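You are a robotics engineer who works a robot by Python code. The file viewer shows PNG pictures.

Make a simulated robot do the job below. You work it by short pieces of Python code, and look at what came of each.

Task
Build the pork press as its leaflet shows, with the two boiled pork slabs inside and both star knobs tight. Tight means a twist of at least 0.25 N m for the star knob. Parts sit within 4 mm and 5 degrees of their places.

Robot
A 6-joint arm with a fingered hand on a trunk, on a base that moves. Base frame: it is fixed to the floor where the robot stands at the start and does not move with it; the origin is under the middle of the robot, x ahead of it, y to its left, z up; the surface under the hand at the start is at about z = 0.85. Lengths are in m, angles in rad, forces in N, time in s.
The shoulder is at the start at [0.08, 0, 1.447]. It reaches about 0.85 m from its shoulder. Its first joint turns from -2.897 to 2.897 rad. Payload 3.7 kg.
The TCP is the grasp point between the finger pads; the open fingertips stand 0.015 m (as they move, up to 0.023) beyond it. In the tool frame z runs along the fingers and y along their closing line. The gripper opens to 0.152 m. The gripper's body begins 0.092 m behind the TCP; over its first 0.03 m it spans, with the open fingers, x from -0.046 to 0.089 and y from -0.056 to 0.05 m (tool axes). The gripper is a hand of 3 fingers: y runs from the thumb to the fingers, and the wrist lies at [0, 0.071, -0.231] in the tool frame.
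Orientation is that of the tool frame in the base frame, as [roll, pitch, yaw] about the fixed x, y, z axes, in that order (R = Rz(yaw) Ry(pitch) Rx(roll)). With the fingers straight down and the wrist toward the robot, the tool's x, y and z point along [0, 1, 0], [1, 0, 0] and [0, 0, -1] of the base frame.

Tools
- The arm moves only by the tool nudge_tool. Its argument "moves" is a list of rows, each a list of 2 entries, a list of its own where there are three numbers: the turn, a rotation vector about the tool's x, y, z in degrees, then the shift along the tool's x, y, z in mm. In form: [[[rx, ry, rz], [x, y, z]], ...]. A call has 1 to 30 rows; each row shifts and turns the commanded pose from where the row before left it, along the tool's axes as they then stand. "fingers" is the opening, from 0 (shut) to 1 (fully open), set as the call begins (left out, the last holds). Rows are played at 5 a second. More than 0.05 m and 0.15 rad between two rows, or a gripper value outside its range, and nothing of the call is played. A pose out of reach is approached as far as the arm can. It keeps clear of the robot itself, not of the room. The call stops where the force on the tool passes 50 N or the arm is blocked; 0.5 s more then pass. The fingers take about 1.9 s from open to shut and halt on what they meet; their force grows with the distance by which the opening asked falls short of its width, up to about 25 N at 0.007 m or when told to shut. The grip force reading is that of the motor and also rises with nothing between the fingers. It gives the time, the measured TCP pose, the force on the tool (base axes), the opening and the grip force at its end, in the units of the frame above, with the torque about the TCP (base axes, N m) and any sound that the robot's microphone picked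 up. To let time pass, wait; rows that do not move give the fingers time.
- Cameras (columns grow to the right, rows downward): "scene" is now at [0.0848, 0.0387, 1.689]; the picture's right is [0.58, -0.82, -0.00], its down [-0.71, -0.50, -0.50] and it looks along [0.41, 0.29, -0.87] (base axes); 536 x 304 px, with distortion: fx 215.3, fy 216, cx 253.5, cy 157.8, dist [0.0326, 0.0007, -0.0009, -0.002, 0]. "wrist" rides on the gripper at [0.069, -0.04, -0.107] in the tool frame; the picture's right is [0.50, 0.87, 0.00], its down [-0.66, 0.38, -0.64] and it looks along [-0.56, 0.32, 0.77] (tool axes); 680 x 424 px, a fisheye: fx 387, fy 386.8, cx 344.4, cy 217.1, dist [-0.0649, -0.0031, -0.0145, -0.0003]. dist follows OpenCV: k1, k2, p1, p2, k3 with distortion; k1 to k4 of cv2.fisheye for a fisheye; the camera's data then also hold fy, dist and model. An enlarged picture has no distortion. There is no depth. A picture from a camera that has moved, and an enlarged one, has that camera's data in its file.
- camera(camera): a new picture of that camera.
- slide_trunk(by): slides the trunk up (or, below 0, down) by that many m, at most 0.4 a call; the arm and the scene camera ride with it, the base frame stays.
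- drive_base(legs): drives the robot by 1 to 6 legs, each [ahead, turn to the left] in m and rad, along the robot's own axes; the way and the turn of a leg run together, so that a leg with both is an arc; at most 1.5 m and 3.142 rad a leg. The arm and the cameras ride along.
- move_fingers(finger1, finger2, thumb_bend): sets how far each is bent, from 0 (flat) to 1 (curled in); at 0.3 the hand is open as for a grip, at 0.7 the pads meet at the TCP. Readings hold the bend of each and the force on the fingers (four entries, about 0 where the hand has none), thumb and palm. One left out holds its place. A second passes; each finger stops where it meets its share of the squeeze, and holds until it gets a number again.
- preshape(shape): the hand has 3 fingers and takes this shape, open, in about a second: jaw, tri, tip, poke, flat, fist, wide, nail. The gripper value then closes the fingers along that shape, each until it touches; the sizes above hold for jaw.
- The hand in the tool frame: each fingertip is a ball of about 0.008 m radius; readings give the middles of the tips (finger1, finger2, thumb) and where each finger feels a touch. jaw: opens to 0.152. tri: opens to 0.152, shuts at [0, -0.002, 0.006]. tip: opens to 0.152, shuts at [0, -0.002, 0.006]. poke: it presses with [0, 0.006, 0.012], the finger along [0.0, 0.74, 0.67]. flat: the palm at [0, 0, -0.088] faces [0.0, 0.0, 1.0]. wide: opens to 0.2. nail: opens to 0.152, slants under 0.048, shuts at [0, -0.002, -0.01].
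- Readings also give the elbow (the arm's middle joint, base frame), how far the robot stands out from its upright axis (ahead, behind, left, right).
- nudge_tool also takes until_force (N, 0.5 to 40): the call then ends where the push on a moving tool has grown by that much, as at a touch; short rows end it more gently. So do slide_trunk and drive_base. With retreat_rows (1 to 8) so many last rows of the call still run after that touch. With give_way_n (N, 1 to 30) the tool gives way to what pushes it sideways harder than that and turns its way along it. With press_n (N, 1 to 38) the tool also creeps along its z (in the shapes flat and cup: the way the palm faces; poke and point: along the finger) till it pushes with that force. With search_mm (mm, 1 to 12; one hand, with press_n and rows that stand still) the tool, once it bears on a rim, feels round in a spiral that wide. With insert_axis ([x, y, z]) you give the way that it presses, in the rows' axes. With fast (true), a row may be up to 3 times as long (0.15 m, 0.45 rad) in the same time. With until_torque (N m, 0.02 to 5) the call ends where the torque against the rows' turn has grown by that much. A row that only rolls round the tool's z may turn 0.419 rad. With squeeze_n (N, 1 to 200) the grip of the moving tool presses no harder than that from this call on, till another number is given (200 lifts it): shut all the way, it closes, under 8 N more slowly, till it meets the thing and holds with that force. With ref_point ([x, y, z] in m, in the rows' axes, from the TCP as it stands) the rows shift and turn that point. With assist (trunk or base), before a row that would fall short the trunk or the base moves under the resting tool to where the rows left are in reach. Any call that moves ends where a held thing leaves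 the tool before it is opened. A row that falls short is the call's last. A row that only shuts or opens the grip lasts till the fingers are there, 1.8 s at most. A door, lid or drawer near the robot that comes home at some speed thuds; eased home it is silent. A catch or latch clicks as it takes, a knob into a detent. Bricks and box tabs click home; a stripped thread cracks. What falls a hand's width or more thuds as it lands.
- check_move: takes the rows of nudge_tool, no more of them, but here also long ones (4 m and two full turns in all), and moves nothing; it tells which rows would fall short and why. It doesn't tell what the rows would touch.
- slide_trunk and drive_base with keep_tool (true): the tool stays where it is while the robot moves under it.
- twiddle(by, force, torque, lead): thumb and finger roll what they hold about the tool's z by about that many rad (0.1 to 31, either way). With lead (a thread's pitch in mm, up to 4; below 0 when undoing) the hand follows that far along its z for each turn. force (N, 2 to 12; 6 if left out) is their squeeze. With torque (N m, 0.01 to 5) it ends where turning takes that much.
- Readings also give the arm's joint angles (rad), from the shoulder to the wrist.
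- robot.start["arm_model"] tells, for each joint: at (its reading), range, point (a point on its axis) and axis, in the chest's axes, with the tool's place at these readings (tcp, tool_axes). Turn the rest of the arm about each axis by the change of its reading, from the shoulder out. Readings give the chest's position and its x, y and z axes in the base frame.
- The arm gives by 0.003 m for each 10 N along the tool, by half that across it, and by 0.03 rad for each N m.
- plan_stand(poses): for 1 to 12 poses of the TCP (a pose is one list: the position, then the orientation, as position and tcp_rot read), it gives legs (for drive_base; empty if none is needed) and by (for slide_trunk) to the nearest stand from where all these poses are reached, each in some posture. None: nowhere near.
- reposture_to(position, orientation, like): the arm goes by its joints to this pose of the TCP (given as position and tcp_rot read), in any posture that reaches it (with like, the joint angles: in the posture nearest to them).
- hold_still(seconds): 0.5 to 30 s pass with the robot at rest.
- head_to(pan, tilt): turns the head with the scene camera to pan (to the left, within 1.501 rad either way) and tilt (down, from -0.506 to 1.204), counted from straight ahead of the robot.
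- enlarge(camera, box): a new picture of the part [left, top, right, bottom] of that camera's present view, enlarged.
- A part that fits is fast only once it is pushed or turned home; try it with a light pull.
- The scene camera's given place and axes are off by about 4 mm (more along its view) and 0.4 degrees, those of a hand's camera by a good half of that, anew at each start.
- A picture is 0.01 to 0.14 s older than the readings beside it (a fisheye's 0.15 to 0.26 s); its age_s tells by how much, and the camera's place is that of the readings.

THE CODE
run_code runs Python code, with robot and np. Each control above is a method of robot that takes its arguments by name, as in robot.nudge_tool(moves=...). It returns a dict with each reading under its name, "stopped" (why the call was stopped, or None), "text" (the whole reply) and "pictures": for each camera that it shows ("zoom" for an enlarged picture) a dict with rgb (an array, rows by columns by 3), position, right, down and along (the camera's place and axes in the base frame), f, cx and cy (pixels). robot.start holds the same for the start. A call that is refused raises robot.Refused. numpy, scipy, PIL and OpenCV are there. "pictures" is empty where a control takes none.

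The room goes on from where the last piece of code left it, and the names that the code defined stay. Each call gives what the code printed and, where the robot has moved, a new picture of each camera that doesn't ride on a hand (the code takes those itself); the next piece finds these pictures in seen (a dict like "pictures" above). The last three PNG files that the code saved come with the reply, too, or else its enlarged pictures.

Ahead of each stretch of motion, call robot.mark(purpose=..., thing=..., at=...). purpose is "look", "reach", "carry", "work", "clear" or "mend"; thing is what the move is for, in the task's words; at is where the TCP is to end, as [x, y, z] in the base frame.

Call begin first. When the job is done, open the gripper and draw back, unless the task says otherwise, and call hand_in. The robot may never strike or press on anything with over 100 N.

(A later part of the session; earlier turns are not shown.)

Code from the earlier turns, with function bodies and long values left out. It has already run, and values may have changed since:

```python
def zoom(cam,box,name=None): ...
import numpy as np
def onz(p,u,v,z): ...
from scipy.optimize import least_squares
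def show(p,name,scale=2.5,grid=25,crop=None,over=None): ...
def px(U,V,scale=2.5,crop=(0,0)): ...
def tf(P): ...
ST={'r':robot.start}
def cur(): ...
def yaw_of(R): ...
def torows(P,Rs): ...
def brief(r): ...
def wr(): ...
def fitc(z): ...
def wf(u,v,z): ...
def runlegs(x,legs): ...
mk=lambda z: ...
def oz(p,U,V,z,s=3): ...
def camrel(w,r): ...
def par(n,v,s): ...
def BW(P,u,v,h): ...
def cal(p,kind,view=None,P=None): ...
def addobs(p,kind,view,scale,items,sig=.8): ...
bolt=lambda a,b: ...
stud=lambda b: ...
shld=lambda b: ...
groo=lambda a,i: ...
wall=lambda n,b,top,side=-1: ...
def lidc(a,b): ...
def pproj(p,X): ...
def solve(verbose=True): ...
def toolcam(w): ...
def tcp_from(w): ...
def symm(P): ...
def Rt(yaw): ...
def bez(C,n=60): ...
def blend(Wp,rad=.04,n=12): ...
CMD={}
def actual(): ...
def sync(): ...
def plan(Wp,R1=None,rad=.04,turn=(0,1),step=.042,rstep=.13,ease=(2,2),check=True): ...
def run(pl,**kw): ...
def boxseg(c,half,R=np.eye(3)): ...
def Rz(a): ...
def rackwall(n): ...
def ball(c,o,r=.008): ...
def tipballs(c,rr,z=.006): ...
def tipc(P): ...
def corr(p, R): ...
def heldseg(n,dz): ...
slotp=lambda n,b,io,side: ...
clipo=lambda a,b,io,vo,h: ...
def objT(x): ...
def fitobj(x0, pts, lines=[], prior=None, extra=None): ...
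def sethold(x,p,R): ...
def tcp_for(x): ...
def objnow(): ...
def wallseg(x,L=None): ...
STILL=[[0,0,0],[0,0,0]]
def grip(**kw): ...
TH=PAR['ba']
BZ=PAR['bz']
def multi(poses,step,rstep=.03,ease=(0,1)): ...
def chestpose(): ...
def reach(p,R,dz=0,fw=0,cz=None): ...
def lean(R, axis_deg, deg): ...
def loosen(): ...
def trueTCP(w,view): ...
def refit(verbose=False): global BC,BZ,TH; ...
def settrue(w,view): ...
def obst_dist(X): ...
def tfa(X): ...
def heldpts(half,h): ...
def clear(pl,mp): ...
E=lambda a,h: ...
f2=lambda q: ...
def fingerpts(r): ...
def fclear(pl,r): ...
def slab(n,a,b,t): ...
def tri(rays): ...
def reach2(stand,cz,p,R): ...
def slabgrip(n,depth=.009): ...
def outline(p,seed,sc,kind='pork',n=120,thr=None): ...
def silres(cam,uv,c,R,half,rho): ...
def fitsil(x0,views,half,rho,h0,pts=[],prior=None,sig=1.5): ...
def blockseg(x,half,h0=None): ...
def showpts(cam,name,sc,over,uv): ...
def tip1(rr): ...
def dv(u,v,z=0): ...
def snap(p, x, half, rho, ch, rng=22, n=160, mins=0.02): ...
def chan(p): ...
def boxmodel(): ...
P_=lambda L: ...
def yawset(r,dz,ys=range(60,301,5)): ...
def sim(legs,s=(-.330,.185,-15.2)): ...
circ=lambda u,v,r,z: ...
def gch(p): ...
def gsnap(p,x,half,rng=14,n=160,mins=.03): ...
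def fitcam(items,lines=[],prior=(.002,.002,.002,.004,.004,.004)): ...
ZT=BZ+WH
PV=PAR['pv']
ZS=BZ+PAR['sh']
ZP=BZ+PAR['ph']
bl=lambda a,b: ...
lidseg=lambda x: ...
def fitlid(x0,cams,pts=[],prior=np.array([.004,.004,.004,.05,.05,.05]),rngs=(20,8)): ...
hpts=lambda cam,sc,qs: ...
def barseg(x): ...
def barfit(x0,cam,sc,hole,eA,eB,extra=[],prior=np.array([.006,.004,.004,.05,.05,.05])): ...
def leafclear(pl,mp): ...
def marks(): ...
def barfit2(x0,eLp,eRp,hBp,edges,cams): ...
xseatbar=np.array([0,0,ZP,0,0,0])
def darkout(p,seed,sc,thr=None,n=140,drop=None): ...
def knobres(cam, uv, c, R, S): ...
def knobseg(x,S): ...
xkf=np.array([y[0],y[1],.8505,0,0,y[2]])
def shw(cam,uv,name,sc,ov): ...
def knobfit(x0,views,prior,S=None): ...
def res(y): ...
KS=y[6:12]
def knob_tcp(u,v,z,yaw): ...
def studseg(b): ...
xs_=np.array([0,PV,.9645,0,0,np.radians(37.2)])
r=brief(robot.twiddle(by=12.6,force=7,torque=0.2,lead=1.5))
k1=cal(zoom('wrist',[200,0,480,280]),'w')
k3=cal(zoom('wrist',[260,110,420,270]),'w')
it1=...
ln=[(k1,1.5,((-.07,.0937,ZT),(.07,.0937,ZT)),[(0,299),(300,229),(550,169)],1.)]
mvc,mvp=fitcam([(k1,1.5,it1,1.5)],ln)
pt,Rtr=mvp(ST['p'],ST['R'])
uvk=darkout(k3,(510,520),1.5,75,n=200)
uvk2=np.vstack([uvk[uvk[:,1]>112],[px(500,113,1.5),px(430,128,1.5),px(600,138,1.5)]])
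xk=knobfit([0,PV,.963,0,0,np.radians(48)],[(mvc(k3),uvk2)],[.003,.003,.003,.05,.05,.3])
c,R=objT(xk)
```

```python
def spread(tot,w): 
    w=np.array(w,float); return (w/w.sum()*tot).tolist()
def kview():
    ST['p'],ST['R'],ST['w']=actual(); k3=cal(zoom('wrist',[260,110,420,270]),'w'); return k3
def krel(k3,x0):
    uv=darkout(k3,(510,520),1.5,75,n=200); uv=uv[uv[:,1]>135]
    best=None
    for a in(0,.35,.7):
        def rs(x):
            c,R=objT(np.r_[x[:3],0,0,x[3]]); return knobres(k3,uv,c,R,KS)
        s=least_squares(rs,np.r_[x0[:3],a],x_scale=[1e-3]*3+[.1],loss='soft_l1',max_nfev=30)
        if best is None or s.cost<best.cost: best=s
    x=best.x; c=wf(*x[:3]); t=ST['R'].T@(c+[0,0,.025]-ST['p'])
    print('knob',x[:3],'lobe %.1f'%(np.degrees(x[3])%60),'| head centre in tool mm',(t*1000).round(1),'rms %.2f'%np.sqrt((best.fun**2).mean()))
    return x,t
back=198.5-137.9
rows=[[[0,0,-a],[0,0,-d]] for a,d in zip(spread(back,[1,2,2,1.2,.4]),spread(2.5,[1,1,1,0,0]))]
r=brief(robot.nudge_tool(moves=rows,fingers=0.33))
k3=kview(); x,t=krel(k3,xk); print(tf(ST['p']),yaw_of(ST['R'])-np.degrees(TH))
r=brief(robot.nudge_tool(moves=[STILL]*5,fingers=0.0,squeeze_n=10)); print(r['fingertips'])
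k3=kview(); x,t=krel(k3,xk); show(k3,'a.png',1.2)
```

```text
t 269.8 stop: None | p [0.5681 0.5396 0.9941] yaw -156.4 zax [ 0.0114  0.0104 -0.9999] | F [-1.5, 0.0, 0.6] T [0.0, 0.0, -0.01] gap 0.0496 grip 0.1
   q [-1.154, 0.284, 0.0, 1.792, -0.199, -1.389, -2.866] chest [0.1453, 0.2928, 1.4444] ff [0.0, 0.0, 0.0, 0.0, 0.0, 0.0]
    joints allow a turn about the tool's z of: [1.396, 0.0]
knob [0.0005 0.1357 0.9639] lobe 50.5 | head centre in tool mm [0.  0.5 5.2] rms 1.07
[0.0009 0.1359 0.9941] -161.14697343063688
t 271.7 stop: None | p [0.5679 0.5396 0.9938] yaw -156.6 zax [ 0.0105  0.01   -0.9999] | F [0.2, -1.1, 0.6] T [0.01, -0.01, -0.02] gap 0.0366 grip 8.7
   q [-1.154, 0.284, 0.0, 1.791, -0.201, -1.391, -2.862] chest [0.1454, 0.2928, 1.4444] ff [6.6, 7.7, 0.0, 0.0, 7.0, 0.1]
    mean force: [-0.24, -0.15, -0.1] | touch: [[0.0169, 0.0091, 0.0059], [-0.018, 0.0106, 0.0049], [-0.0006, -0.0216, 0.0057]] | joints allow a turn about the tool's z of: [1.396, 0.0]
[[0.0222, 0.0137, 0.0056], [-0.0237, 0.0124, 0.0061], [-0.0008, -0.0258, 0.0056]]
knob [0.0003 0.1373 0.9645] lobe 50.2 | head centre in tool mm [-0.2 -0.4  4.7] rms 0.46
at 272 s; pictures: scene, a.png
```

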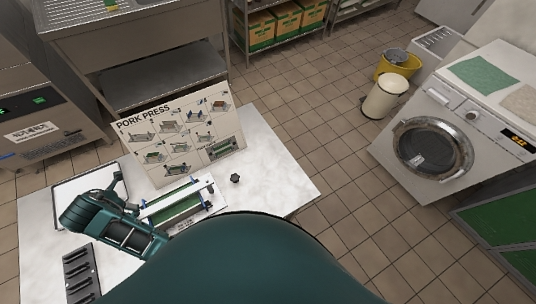

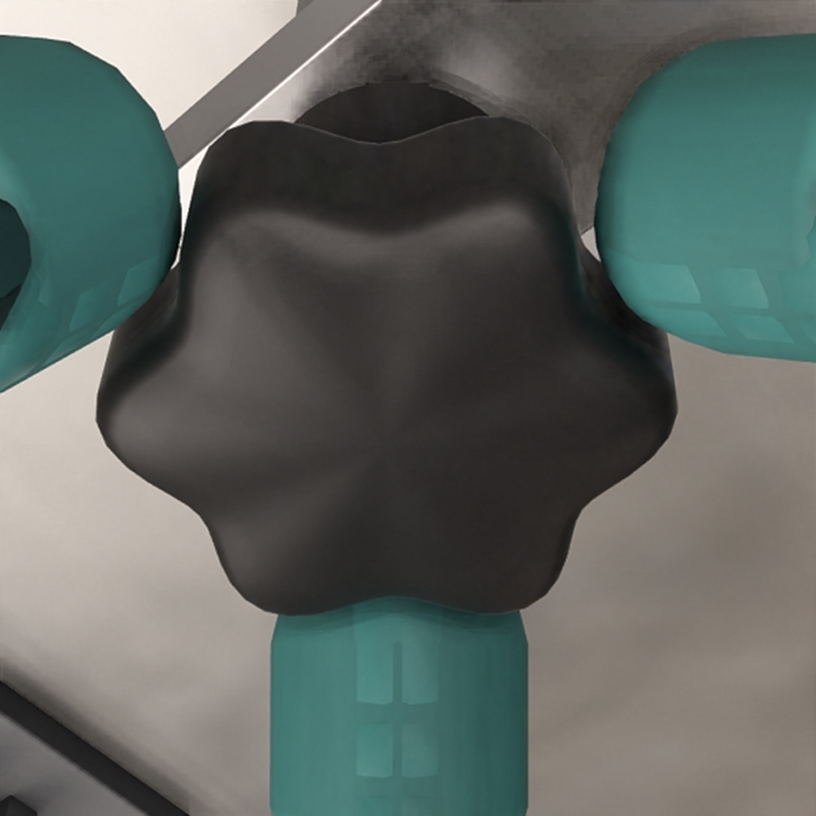

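```python
import io,contextlib
def short(r,tag):
    ST['r']=r; print(tag,'t',r['clock'],'z %.4f'%r['position'][2],'F',r['ft_force'],'T',r['ft_torque'],'ff',[r['finger forces'][i] for i in(0,1,4)],'| stop:',r['stopped'] and r['stopped'][:70], [l for l in r['text'].split('\n') if 'sound' in l or 'heard' in l])
    return r
def yawnow(): return (yaw_of(cur()[1])-np.degrees(TH))%360
def turn(S,tq=.3,press=3):
    rows=[[[0,0,a],[0,0,0]] for a in spread(S,[1,1.8,2,2,1.6,.8])]
    return short(robot.nudge_tool(moves=rows,press_n=press,until_torque=tq),'turn ')
def wind(Y0,corr_t=np.zeros(3),up=1.2):
    S=Y0-yawnow(); a=spread(S,[1,2,2.2,2,1]); R0=cur()[1]; d=R0.T@corr_t*1000+[0,0,-up]
    rows=[STILL,[[0,0,-a[0]],d.round(2).tolist()]]+[[[0,0,-x],[0,0,0]] for x in a[1:]]
    return short(robot.nudge_tool(moves=rows,fingers=0.32),'wind ')
def shut(sq=10): return short(robot.nudge_tool(moves=[STILL]*3,fingers=0.0,squeeze_n=sq),'shut ')
def cycles(n,Y0,S,x0,first_shut=True,tq=.3):
    global CORR
    for i in range(n):
        if i or first_shut: shut()
        r=turn(S,tq)
        if r['stopped'] or r['ft_torque'][2]>.2: return r
        r=wind(Y0,CORR)
        if r['stopped']: return r
        k3=kview(); x,t=krel(k3,x0); e=t-[0,0,.0055]; e=np.where(np.abs(e)>.0009,e*.7,0); CORR=ST['R']@e
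        if np.abs(t-[0,0,.0055]).max()>.0035: print('off centre'); return r
    return r
CORR=np.zeros(3)
print(robot.check_move(moves=[[[0,0,a],[0,0,0]] for a in spread(76,[1,1.8,2,2,1.6,.8])])['text'].split('\n')[0])
r=cycles(4,199,76,xk,first_shut=False)
k1=cal(zoom('wrist',[200,0,480,280]),'w'); show(k1,'a.png',1.5,over=barseg(xseatbar))
```

```text
every row is in reach
turn  t 273.4 z 0.9930 F [-1.8, 1.1, 1.6] T [0.01, -0.01, 0.0] ff [8.5, 8.0, 6.4] | stop: None []
wind  t 275.9 z 0.9927 F [0.1, -0.5, 0.4] T [0.0, 0.03, 0.03] ff [0.0, 0.1, 0.0] | stop: None []
knob [-0.0009  0.1376  0.9646] lobe 40.2 | head centre in tool mm [-0.8  0.4  4.9] rms 0.54
shut  t 277.3 z 0.9921 F [0.6, 0.5, 0.0] T [0.09, -0.01, 0.06] ff [7.2, 8.6, 8.4] | stop: None []
turn  t 279.1 z 0.9930 F [-1.4, -0.2, 2.1] T [-0.01, -0.03, 0.05] ff [8.4, 9.9, 10.0] | stop: None []
wind  t 281.8 z 0.9928 F [-0.8, -0.4, -1.0] T [0.0, 0.02, -0.04] ff [0.0, 0.0, 0.1] | stop: None []
knob [0.0003 0.1376 0.9629] lobe 22.0 | head centre in tool mm [-0.9  0.7  3.5] rms 3.00
shut  t 283.4 z 0.9923 F [-0.3, 0.6, -0.5] T [-0.01, -0.01, 0.01] ff [5.5, 7.1, 7.5] | stop: None []
turn  t 285.0 z 0.9912 F [-1.5, -1.3, 3.2] T [-0.06, 0.01, 0.04] ff [9.2, 10.1, 11.1] | stop: None []
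Traceback (most recent call last):
  File "code158", line 27, in <module>
    r=cycles(4,199,76,xk,first_shut=False)
  File "code158", line 20, in cycles
    r=wind(Y0,CORR)
  File "code158", line 12, in wind
    return short(robot.nudge_tool(moves=rows,fingers=0.32),'wind ')
                 ~~~~~~~~~~~~~~~~^^^^^^^^^^^^^^^^^^^^^^^^^
Refused: row 2 steps farther than a row can; nothing moved
at 285 s; pictures: scene, 505_zoom.png, 510_zoom.png
```

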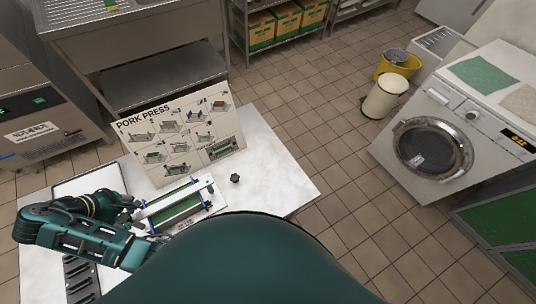

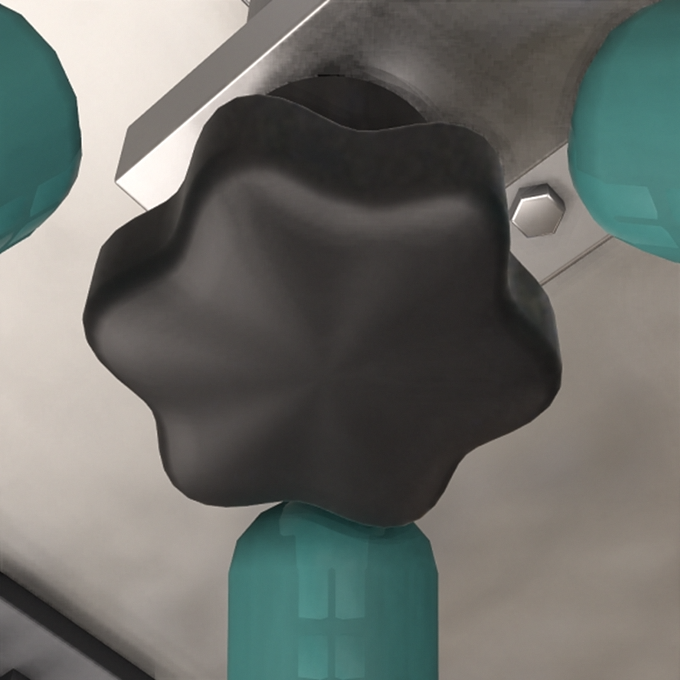

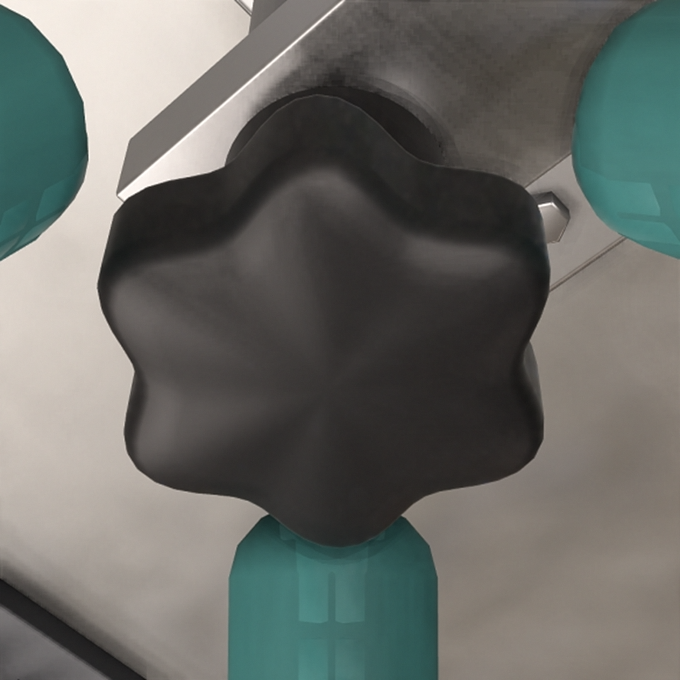

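```python
def wind(Y0,corr_t=np.zeros(3),up=1.2):
    S=Y0-yawnow(); a=[8.]+spread(S-8,[2,2.2,2,1]); R0=cur()[1]; d=R0.T@corr_t*1000+[0,0,-up]
    rows=[STILL,[[0,0,-a[0]],d.round(2).tolist()]]+[[[0,0,-x],[0,0,0]] for x in a[1:]]
    return short(robot.nudge_tool(moves=rows,fingers=0.32),'wind ')
def krel(k3,x0):
    uv=darkout(k3,(510,520),1.5,75,n=240); uv=uv[(uv[:,1]>250)|((uv[:,0]<200)&(uv[:,1]>140))]
    best=None
    for a in(0,.35,.7):
        def rs(x):
            c,R=objT(np.r_[x[:3],0,0,x[3]]); return knobres(k3,uv,c,R,KS)
        s=least_squares(rs,np.r_[tf(ST['p'])-[0,0,.030],a],x_scale=[1e-3]*3+[.1],loss='soft_l1',max_nfev=30)
        if best is None or s.cost<best.cost: best=s
    best=least_squares(rs,best.x,x_scale=[1e-3]*3+[.1],loss='cauchy',max_nfev=30)
    x=best.x; c=wf(*x[:3]); t=ST['R'].T@(c+[0,0,.025]-ST['p'])
    print('   knob',x[:3],'lobe %.1f'%(np.degrees(x[3])%60),'| head centre in tool mm',(t*1000).round(1),'med %.2f'%np.median(np.abs(best.fun)))
    return x,t
r=wind(199); k3=kview(); x,t=krel(k3,xk); CORR=np.zeros(3)
r=cycles(3,199,76,xk)
k1=cal(zoom('wrist',[200,0,480,280]),'w'); show(k1,'a.png',1.5,over=barseg(xseatbar))
```

```text
wind  t 287.8 z 0.9893 F [-0.5, 0.1, 0.4] T [0.03, -0.01, -0.02] ff [0.1, 0.0, 0.0] | stop: None []
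   knob [0.0003 0.1369 0.9624] lobe 5.0 | head centre in tool mm [-0.2  0.8  3.1] med 0.32
shut  t 289.3 z 0.9901 F [1.6, 0.6, 0.4] T [0.01, -0.03, -0.05] ff [7.5, 7.9, 10.5] | stop: None []
turn  t 290.9 z 0.9887 F [-0.7, -2.5, 3.7] T [-0.06, -0.03, 0.04] ff [9.3, 7.4, 10.8] | stop: None []
wind  t 293.4 z 0.9892 F [0.6, -0.5, 0.4] T [0.0, 0.02, -0.04] ff [0.1, 0.1, 0.1] | stop: None []
   knob [0.0004 0.1365 0.9639] lobe 52.5 | head centre in tool mm [-0.3  0.3  1.3] med 0.31
off centre
at 293 s; pictures: scene, a.png
```

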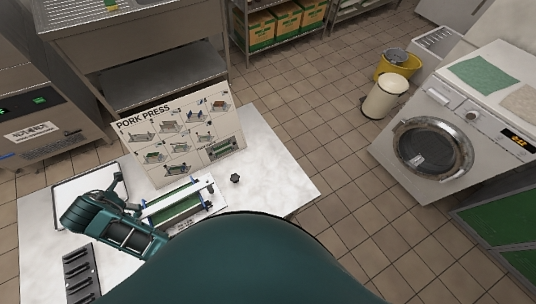

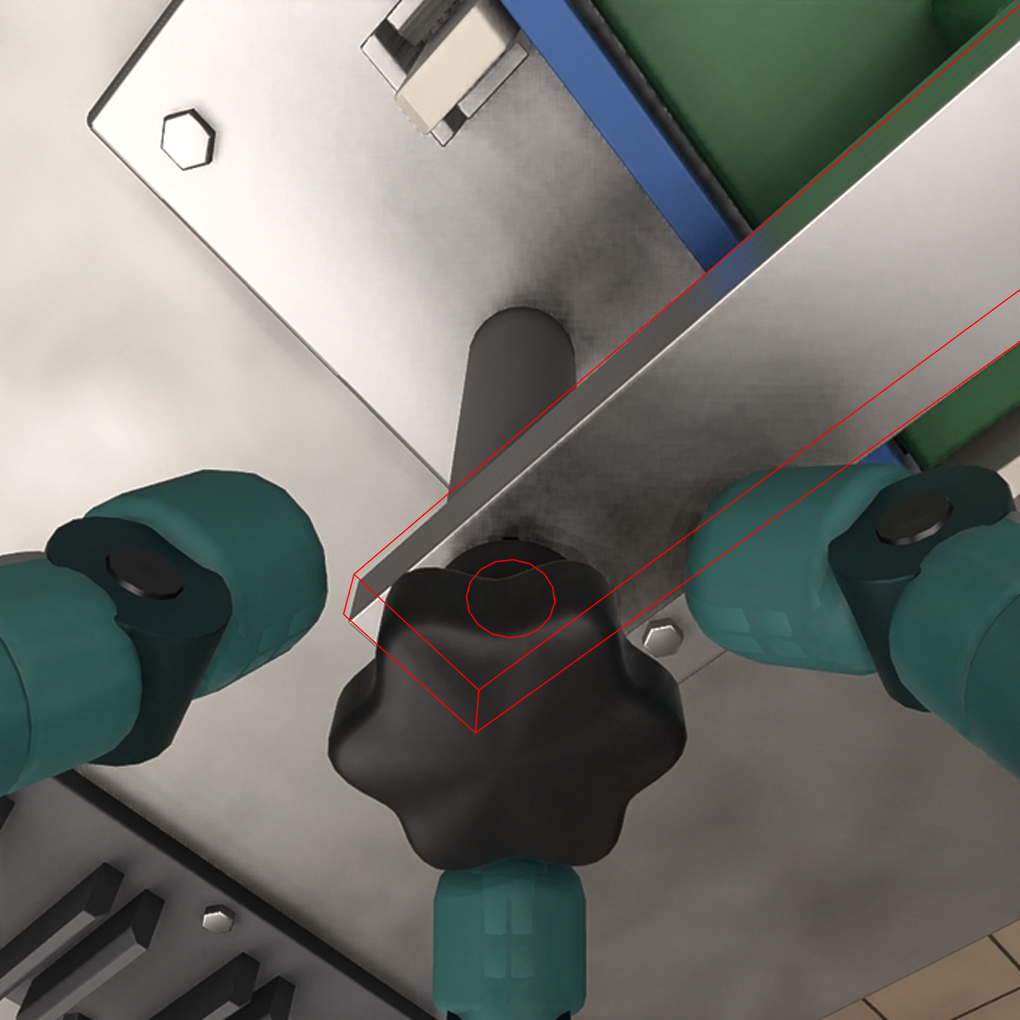

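```python
it1=[(bl(1,1),(188,139)),(bl(-1,1),(661,638)),((.0522,.1117,ZT),(396,98)),((.0468,.1117,ZT),(425,133))]
ln=[(k1,1.5,((-.07,.0937,ZT),(.07,.0937,ZT)),[(503,0),(705,272)],1.),(k1,1.5,((0,PV,BZ),(0,PV,ZS)),[(522,350)],1.)]
mvc,mvp=fitcam([(k1,1.5,it1,1.)],ln)
k3=cal(zoom('wrist',[260,110,420,270]),'w'); keep=ST['p'],ST['R']; ST['p'],ST['R']=mvp(*keep)
x,t=krel(mvc(k3),xk); print('gap mm',(x[2]-ZP-.012)*1000)
print('bar corner',tf(onz(mvc(k1),*px(351,622,1.5),ZP+.012)))
ST['p'],ST['R']=keep
```

```text
rms 0.81 rot [ 0.01  0.21 -0.31] [ 1.7  0.1 -1.3  0.5 -0.7 -0.  -0.6  0.3 -1.5 -0.4 -0.2  0.4 -0.3 -0.4  0.   0.9 -1.3]
   knob [0.0011 0.1363 0.9633] lobe 52.2 | head centre in tool mm [-0.3  0.3  1.3] med 0.33
gap mm 5.08927853156561
bar corner [0.0131 0.1561 0.9582]
at 293 s; pictures: 525_zoom.png
```

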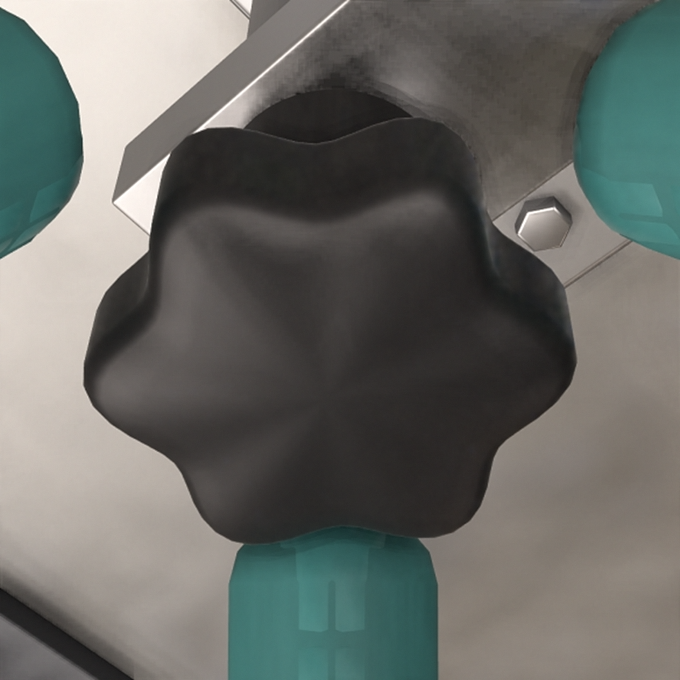

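```python
def turn(S,tq=.3,press=None):
    rows=[[[0,0,a],[0,0,0]] for a in spread(S,[1,1.8,2,2,1.6,.8])]
    kw=dict(press_n=press) if press else {}
    return short(robot.nudge_tool(moves=rows,until_torque=tq,**kw),'turn ')
def cycles(n,Y0,S,first_shut=True,tq=.3,press=None,up=-.32):
    global CORR
    for i in range(n):
        if i or first_shut: shut()
        r=turn(S,tq,press)
        if r['stopped'] or r['ft_torque'][2]>.14: return r
        r=wind(Y0,CORR,up)
        if r['stopped']: return r
        had=np.abs(CORR).max()>0
        k3=kview(); x,t=krel(k3,None); e=t-[0,0,.005]; e=np.where(np.abs(e)>.0011,e*.7,0); CORR=ST['R']@e
        if np.abs(t-[0,0,.005]).max()>.004: print('off centre'); return r
    return r
CORR=np.array([0,0,.0035])
r=cycles(6,199,76)
k1=cal(zoom('wrist',[200,0,480,280]),'w'); show(k1,'a.png',1.5)
```

```text
shut  t 295.0 z 0.9893 F [-0.7, 0.8, -0.4] T [0.03, 0.01, -0.03] ff [8.6, 9.0, 6.9] | stop: None []
turn  t 296.6 z 0.9887 F [-3.2, -0.5, 0.2] T [0.02, -0.01, 0.06] ff [7.6, 6.4, 5.5] | stop: None []
wind  t 299.1 z 0.9909 F [0.2, 0.4, -0.5] T [-0.03, -0.05, 0.02] ff [0.0, 0.0, 0.0] | stop: None []
   knob [0.0007 0.137  0.9625] lobe 49.2 | head centre in tool mm [-0.7 -0.2  4.5] med 0.32
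shut  t 300.3 z 0.9905 F [1.3, 0.5, -0.2] T [0.04, -0.02, 0.02] ff [5.0, 5.9, 7.3] | stop: None []
turn  t 302.2 z 0.9926 F [-2.7, -2.1, -0.4] T [-0.05, 0.03, 0.07] ff [8.6, 8.3, 8.5] | stop: None []
wind  t 304.6 z 0.9917 F [-0.8, 0.4, 0.4] T [0.01, 0.01, -0.01] ff [0.1, 0.0, 0.0] | stop: None []
   knob [0.001  0.1367 0.9632] lobe 35.4 | head centre in tool mm [0.7 0.6 4.9] med 0.30
shut  t 306.2 z 0.9914 F [0.2, 0.1, 0.0] T [0.0, 0.0, 0.05] ff [8.6, 8.4, 8.6] | stop: None []
turn  t 307.8 z 0.9907 F [-1.5, -1.2, 0.6] T [-0.04, 0.01, 0.04] ff [9.0, 8.2, 8.7] | stop: None []
wind  t 310.3 z 0.9913 F [-0.1, 0.6, 0.6] T [0.01, 0.0, 0.0] ff [0.0, 0.0, 0.1] | stop: None []
   knob [0.0004 0.1371 0.9632] lobe 16.7 | head centre in tool mm [-0.6  0.6  4.7] med 0.34
shut  t 311.8 z 0.9904 F [0.1, -0.4, -1.0] T [0.03, 0.01, -0.05] ff [7.0, 6.4, 6.3] | stop: None []
turn  t 313.5 z 0.9917 F [-1.5, -0.5, -0.4] T [-0.01, -0.01, 0.04] ff [7.4, 6.0, 6.3] | stop: None []
wind  t 315.9 z 0.9920 F [-0.2, -0.6, -0.5] T [0.0, 0.01, -0.02] ff [0.0, 0.1, 0.1] | stop: None []
   knob [-0.0003  0.1376  0.9614] lobe 3.3 | head centre in tool mm [-0.1  0.5  4.3] med 0.35
shut  t 317.5 z 0.9904 F [-1.8, -0.4, 0.4] T [0.01, 0.0, -0.04] ff [8.8, 8.3, 7.2] | stop: None []
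turn  t 319.2 z 0.9903 F [-2.1, 0.8, 0.1] T [0.0, 0.02, 0.06] ff [8.8, 7.9, 7.2] | stop: None []
wind  t 321.6 z 0.9912 F [0.3, 0.1, 0.0] T [-0.02, 0.0, 0.02] ff [0.0, 0.1, 0.0] | stop: None []
   knob [0.0011 0.1348 0.9627] lobe 53.9 | head centre in tool mm [ 0.4 -0.1  4.1] med 0.35
shut  t 323.1 z 0.9906 F [0.9, 0.5, 0.4] T [0.05, 0.0, 0.05] ff [5.3, 7.2, 7.8] | stop: None []
turn  t 324.8 z 0.9903 F [-2.0, -0.8, 0.4] T [-0.07, 0.01, 0.02] ff [8.4, 8.8, 9.7] | stop: None []
wind  t 327.4 z 0.9911 F [0.6, -0.6, 0.2] T [-0.03, -0.01, 0.0] ff [0.0, 0.1, 0.0] | stop: None []
   knob [-0.0006  0.1377  0.9609] lobe 32.5 | head centre in tool mm [-0.1  1.   5.5] med 0.34
at 327 s; pictures: scene, a.png
```

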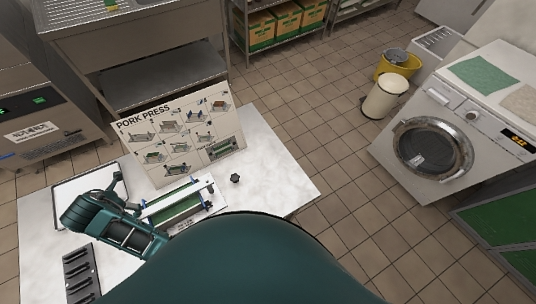

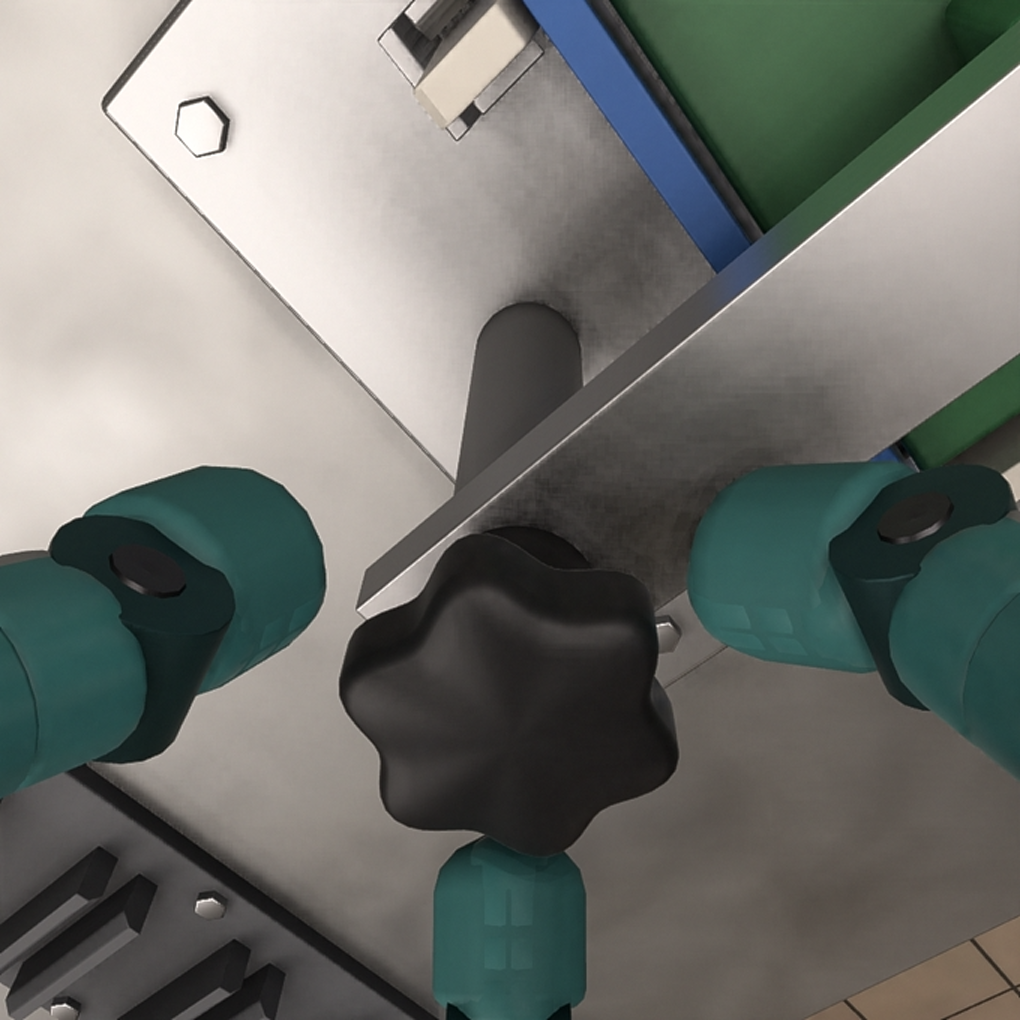

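```python
r=cycles(8,199,76,tq=.3)
k1=cal(zoom('wrist',[200,0,480,280]),'w'); show(k1,'a.png',1.5); print(yawnow())
```

```text
shut  t 328.9 z 0.9905 F [0.4, -0.1, -0.5] T [0.01, 0.0, 0.05] ff [7.5, 8.6, 9.2] | stop: None []
turn  t 330.6 z 0.9900 F [-1.5, 0.3, 0.2] T [0.0, 0.0, 0.04] ff [6.4, 7.9, 7.1] | stop: None []
wind  t 333.0 z 0.9909 F [-0.3, -0.5, -0.1] T [0.03, 0.02, 0.0] ff [0.1, 0.0, 0.0] | stop: None []
   knob [0.0012 0.1364 0.961 ] lobe 18.8 | head centre in tool mm [-0.4  0.6  5. ] med 0.33
shut  t 334.6 z 0.9914 F [-0.8, 0.2, -0.8] T [0.02, 0.03, 0.03] ff [6.4, 7.7, 5.7] | stop: None []
turn  t 336.9 z 0.9897 F [0.1, -1.3, 0.7] T [0.0, 0.01, -0.03] ff [6.2, 6.9, 6.6] | stop: None []
wind  t 340.2 z 0.9916 F [-0.9, -0.7, 0.9] T [0.02, -0.01, 0.03] ff [0.0, 0.1, 0.0] | stop: None []
   knob [-0.0001  0.137   0.9611] lobe 0.1 | head centre in tool mm [-0.5  0.1  5.4] med 0.36
shut  t 341.7 z 0.9898 F [-1.6, -0.4, -1.0] T [0.03, 0.01, -0.04] ff [6.9, 8.5, 7.7] | stop: None []
turn  t 343.4 z 0.9899 F [-2.8, 0.2, 0.2] T [-0.01, -0.01, 0.06] ff [6.1, 5.9, 5.0] | stop: None []
wind  t 345.8 z 0.9910 F [-0.3, -0.2, -0.2] T [0.01, -0.03, 0.02] ff [0.1, 0.1, 0.0] | stop: None []
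   knob [0.0003 0.1368 0.961 ] lobe 51.2 | head centre in tool mm [ 0.4 -0.   4.9] med 0.30
shut  t 347.5 z 0.9898 F [-1.7, -0.7, -0.6] T [0.02, 0.02, 0.03] ff [7.1, 7.7, 6.2] | stop: None []
turn  t 349.2 z 0.9895 F [-2.4, 1.9, 0.2] T [-0.02, 0.01, 0.05] ff [9.9, 9.0, 8.0] | stop: None []
wind  t 351.7 z 0.9893 F [-0.2, -0.6, 0.6] T [0.0, 0.02, 0.03] ff [0.0, 0.0, 0.1] | stop: None []
   knob [-0.      0.1378  0.9608] lobe 34.4 | head centre in tool mm [-0.5  0.4  4.7] med 0.32
shut  t 352.9 z 0.9889 F [-0.4, -1.1, -0.8] T [-0.01, 0.01, 0.06] ff [8.9, 9.1, 8.7] | stop: None []
turn  t 354.7 z 0.9881 F [-0.2, 0.2, 0.6] T [-0.01, -0.02, 0.14] ff [9.1, 9.5, 8.4] | stop: None []
wind  t 357.1 z 0.9902 F [0.4, -1.0, 0.7] T [0.04, 0.0, 0.02] ff [0.1, 0.0, 0.1] | stop: None []
   knob [0.0012 0.1365 0.9609] lobe 19.7 | head centre in tool mm [-0.2  0.4  5. ] med 0.34
shut  t 358.7 z 0.9893 F [-1.2, 0.0, 0.4] T [-0.02, -0.01, 0.03] ff [5.6, 6.5, 4.8] | stop: None []
turn  t 360.0 z 0.9887 F [0.0, 0.5, 0.0] T [0.01, 0.02, -0.09] ff [8.2, 9.2, 7.6] | stop: stopped in row 4: the torque grew by the amount asked; the commanded p []
161.72912253155295
at 360 s; pictures: scene, a.png
```

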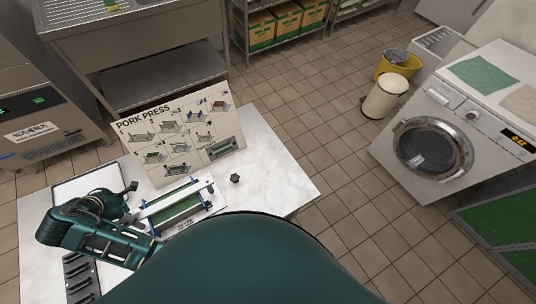

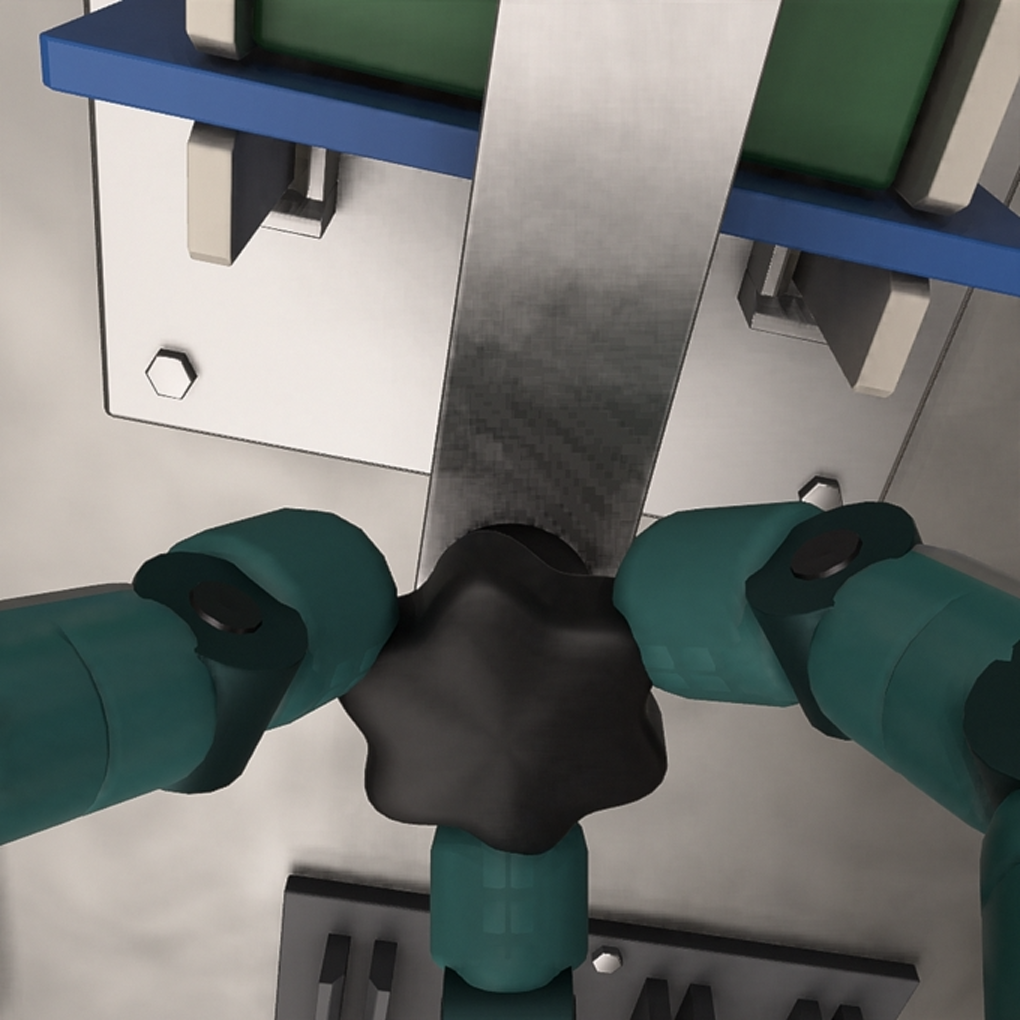

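```python
print(ST['r']['text'].split('\n')[-1])
def tighten(goal=.37,step=3,maxn=10,sq=16):
    for i in range(maxn):
        r=robot.nudge_tool(moves=[[[0,0,step/2],[0,0,0]]]*2,fingers=0.0,squeeze_n=sq,until_torque=.45); short(r,'tight')
        k3=cal(zoom('wrist',[260,110,420,270]),'w'); ST['p'],ST['R'],ST['w']=actual(); x,t=krel(k3,None); print('   yaw %.1f'%yawnow())
        if r['ft_torque'][2]>=goal or r['stopped']: break
    return r
r=tighten(maxn=4)
```

```text
stopped in row 4: the torque grew by the amount asked; the commanded pose is now the measured one
tight t 360.9 z 0.9884 F [0.5, -0.6, 0.6] T [-0.03, 0.02, 0.25] ff [13.3, 13.5, 13.1] | stop: None []
   knob [-0.0005  0.1362  0.9589] lobe 48.4 | head centre in tool mm [-0.1  0.1  4.9] med 0.27
   yaw 158.9
tight t 361.7 z 0.9884 F [-1.1, -0.7, -0.4] T [0.0, 0.03, 0.46] ff [15.9, 16.2, 15.5] | stop: None []
   knob [-0.0003  0.1373  0.9597] lobe 48.2 | head centre in tool mm [-0.1  0.2  4.9] med 0.28
   yaw 156.8
at 362 s; pictures: scene, 588_zoom.png, 591_zoom.png
```

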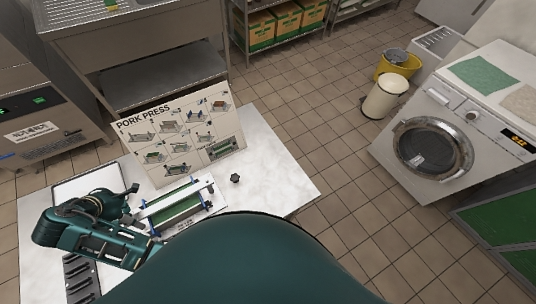

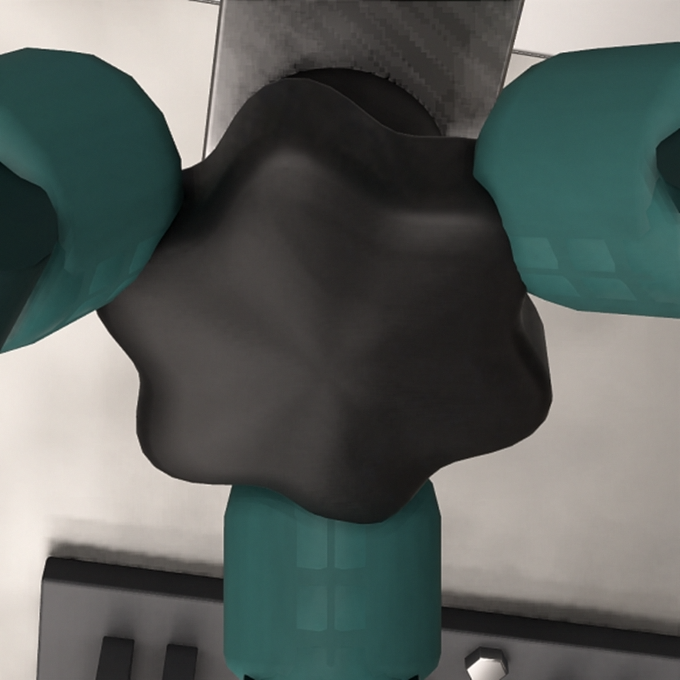

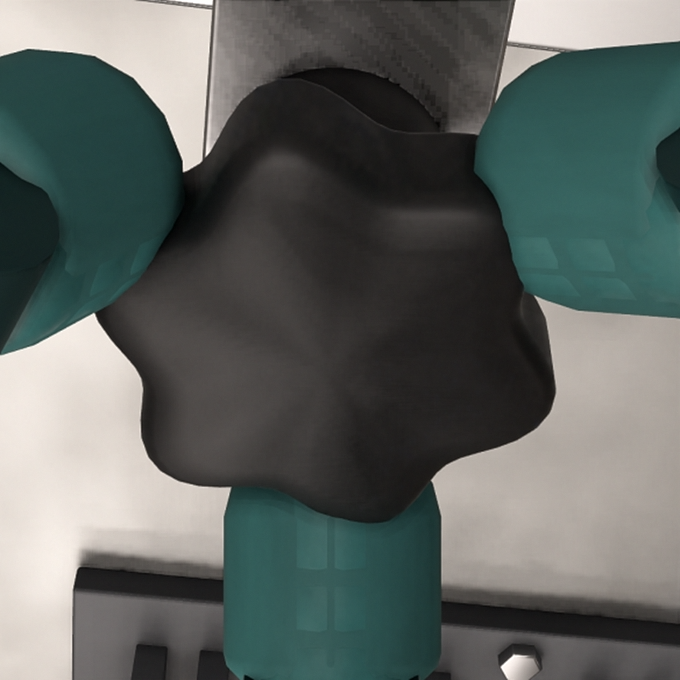

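```python
robot.mark(purpose='clear',thing='first star knob',at=[float(x) for x in ST['p']+[0,0,.035]])
r=brief(robot.nudge_tool(moves=[STILL],fingers=0.42))
sync(); ST['p'],ST['R'],ST['w']=actual(); print(tf(CMD['p']),yawnow())
pg=wf(xkf[0],xkf[1],.880)
pl=plan([CMD['p']+[0,0,.04],wf(xkf[0],xkf[1]+.005,1.015),pg+[0,0,.05],pg],Rt(112.7),rad=[.03,.06,.02],turn=(.1,.75),step=.042,ease=(2,3))
print(fclear(pl,.04)); print([(tf(p).round(3).tolist(),round(yaw_of(R)-np.degrees(TH))) for p,R in zip(pl['P'],pl['Rs'])])
```

```text
t 363.1 stop: None | p [0.5673 0.5392 0.9888] yaw 160.7 zax [ 0.0102  0.0092 -0.9999] | F [0.0, 0.9, 0.2] T [-0.01, 0.03, -0.03] gap 0.0635 grip 0.1
   q [-1.253, 0.379, 0.0, 1.628, -0.632, -1.648, -2.15] chest [0.146, 0.2932, 1.4446] ff [0.0, 0.0, 0.1, 0.1, 0.0, 0.1]
    mean force: [0.02, -0.14, 0.18] | joints allow a turn about the tool's z of: [0.698, -0.873]
[-0.0005  0.1365  0.99  ] 155.94284287098193
15 rows: every row is in reach
[0.026 0.033 0.042 0.041 0.061 0.095 0.069 0.041 0.039 0.032 0.043 0.056 0.048 0.044 0.043 0.043]
[([-0.0, 0.137, 0.99], 156), ([-0.0, 0.136, 1.004], 156), ([-0.001, 0.123, 1.026], 156), ([-0.001, 0.081, 1.028], 152), ([-0.001, 0.039, 1.026], 147), ([-0.001, -0.002, 1.024], 141), ([-0.001, -0.044, 1.023], 136), ([-0.001, -0.086, 1.021], 131), ([-0.001, -0.127, 1.019], 125), ([-0.001, -0.169, 1.018], 120), ([-0.001, -0.21, 1.012], 115), ([-0.001, -0.239, 0.984], 113), ([-0.001, -0.243, 0.943], 113), ([-0.001, -0.244, 0.911], 113), ([-0.001, -0.244, 0.89], 113), ([-0.001, -0.244, 0.88], 113)]
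at 363 s; pictures: scene
```

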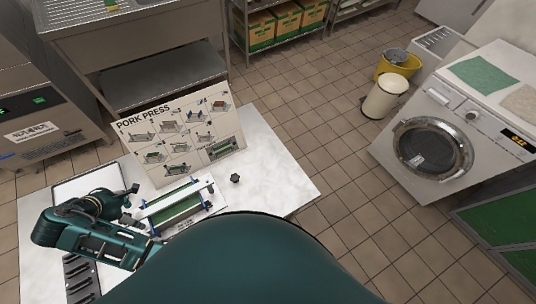

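```python
robot.mark(purpose='reach',thing='second star knob',at=[float(x) for x in pg])
r=run(pl)
k1=cal(zoom('wrist',[230,70,450,290]),'w')
uvk=darkout(k1,(510,520),1.5,100,n=200)
xk=knobfit(xkf,[(k1,uvk)],[.003,.003,.003,.004,.004,.1])
shw(k1,uvk,'a.png',1.3,knobseg(xk,KS)); print('TCP - knob bottom',tf(ST['p'])-xk[:3])
eL=cal(zoom('scene',[110,200,162,245]),'s','v7'); show(eL,'b.png',2.2,over=knobseg([0,PV,ZP+.012,0,0,np.radians(48.2)],KS))
show(cal(ST['w'],'w'),'c.png',1.6)
```

```text
t 366.5 stop: None | p [0.599  0.1583 0.8799] yaw 117.5 zax [ 0.0012 -0.0001 -1.    ] | F [1.0, -0.5, 0.8] T [-0.03, 0.0, -0.06] gap 0.0637 grip 0.1
   q [-0.323, 0.15, 0.0, 1.545, -0.585, -1.307, -2.119] chest [0.146, 0.2932, 1.4446] ff [0.0, 0.0, 0.0, 0.0, 0.0, 0.0]
    joints allow a turn about the tool's z of: [1.222, -0.698]
   true uvz [-0.002  -0.2449  0.8803] yaw 112.70 | minus cmd mm [-0.7933 -1.3524  0.2684] deg [0.06 0.01 0.  ]
pos [-0.0017 -0.244   0.8485] +- [0.0001 0.0001 0.0001] rot deg [ 0.04 -0.   22.72] +- [0.17 0.17 0.12] rest [] rms 0.31 max 0.9
TCP - knob bottom [-0.0003 -0.0008  0.0318]
at 367 s; pictures: scene, a.png, b.png, c.png
```

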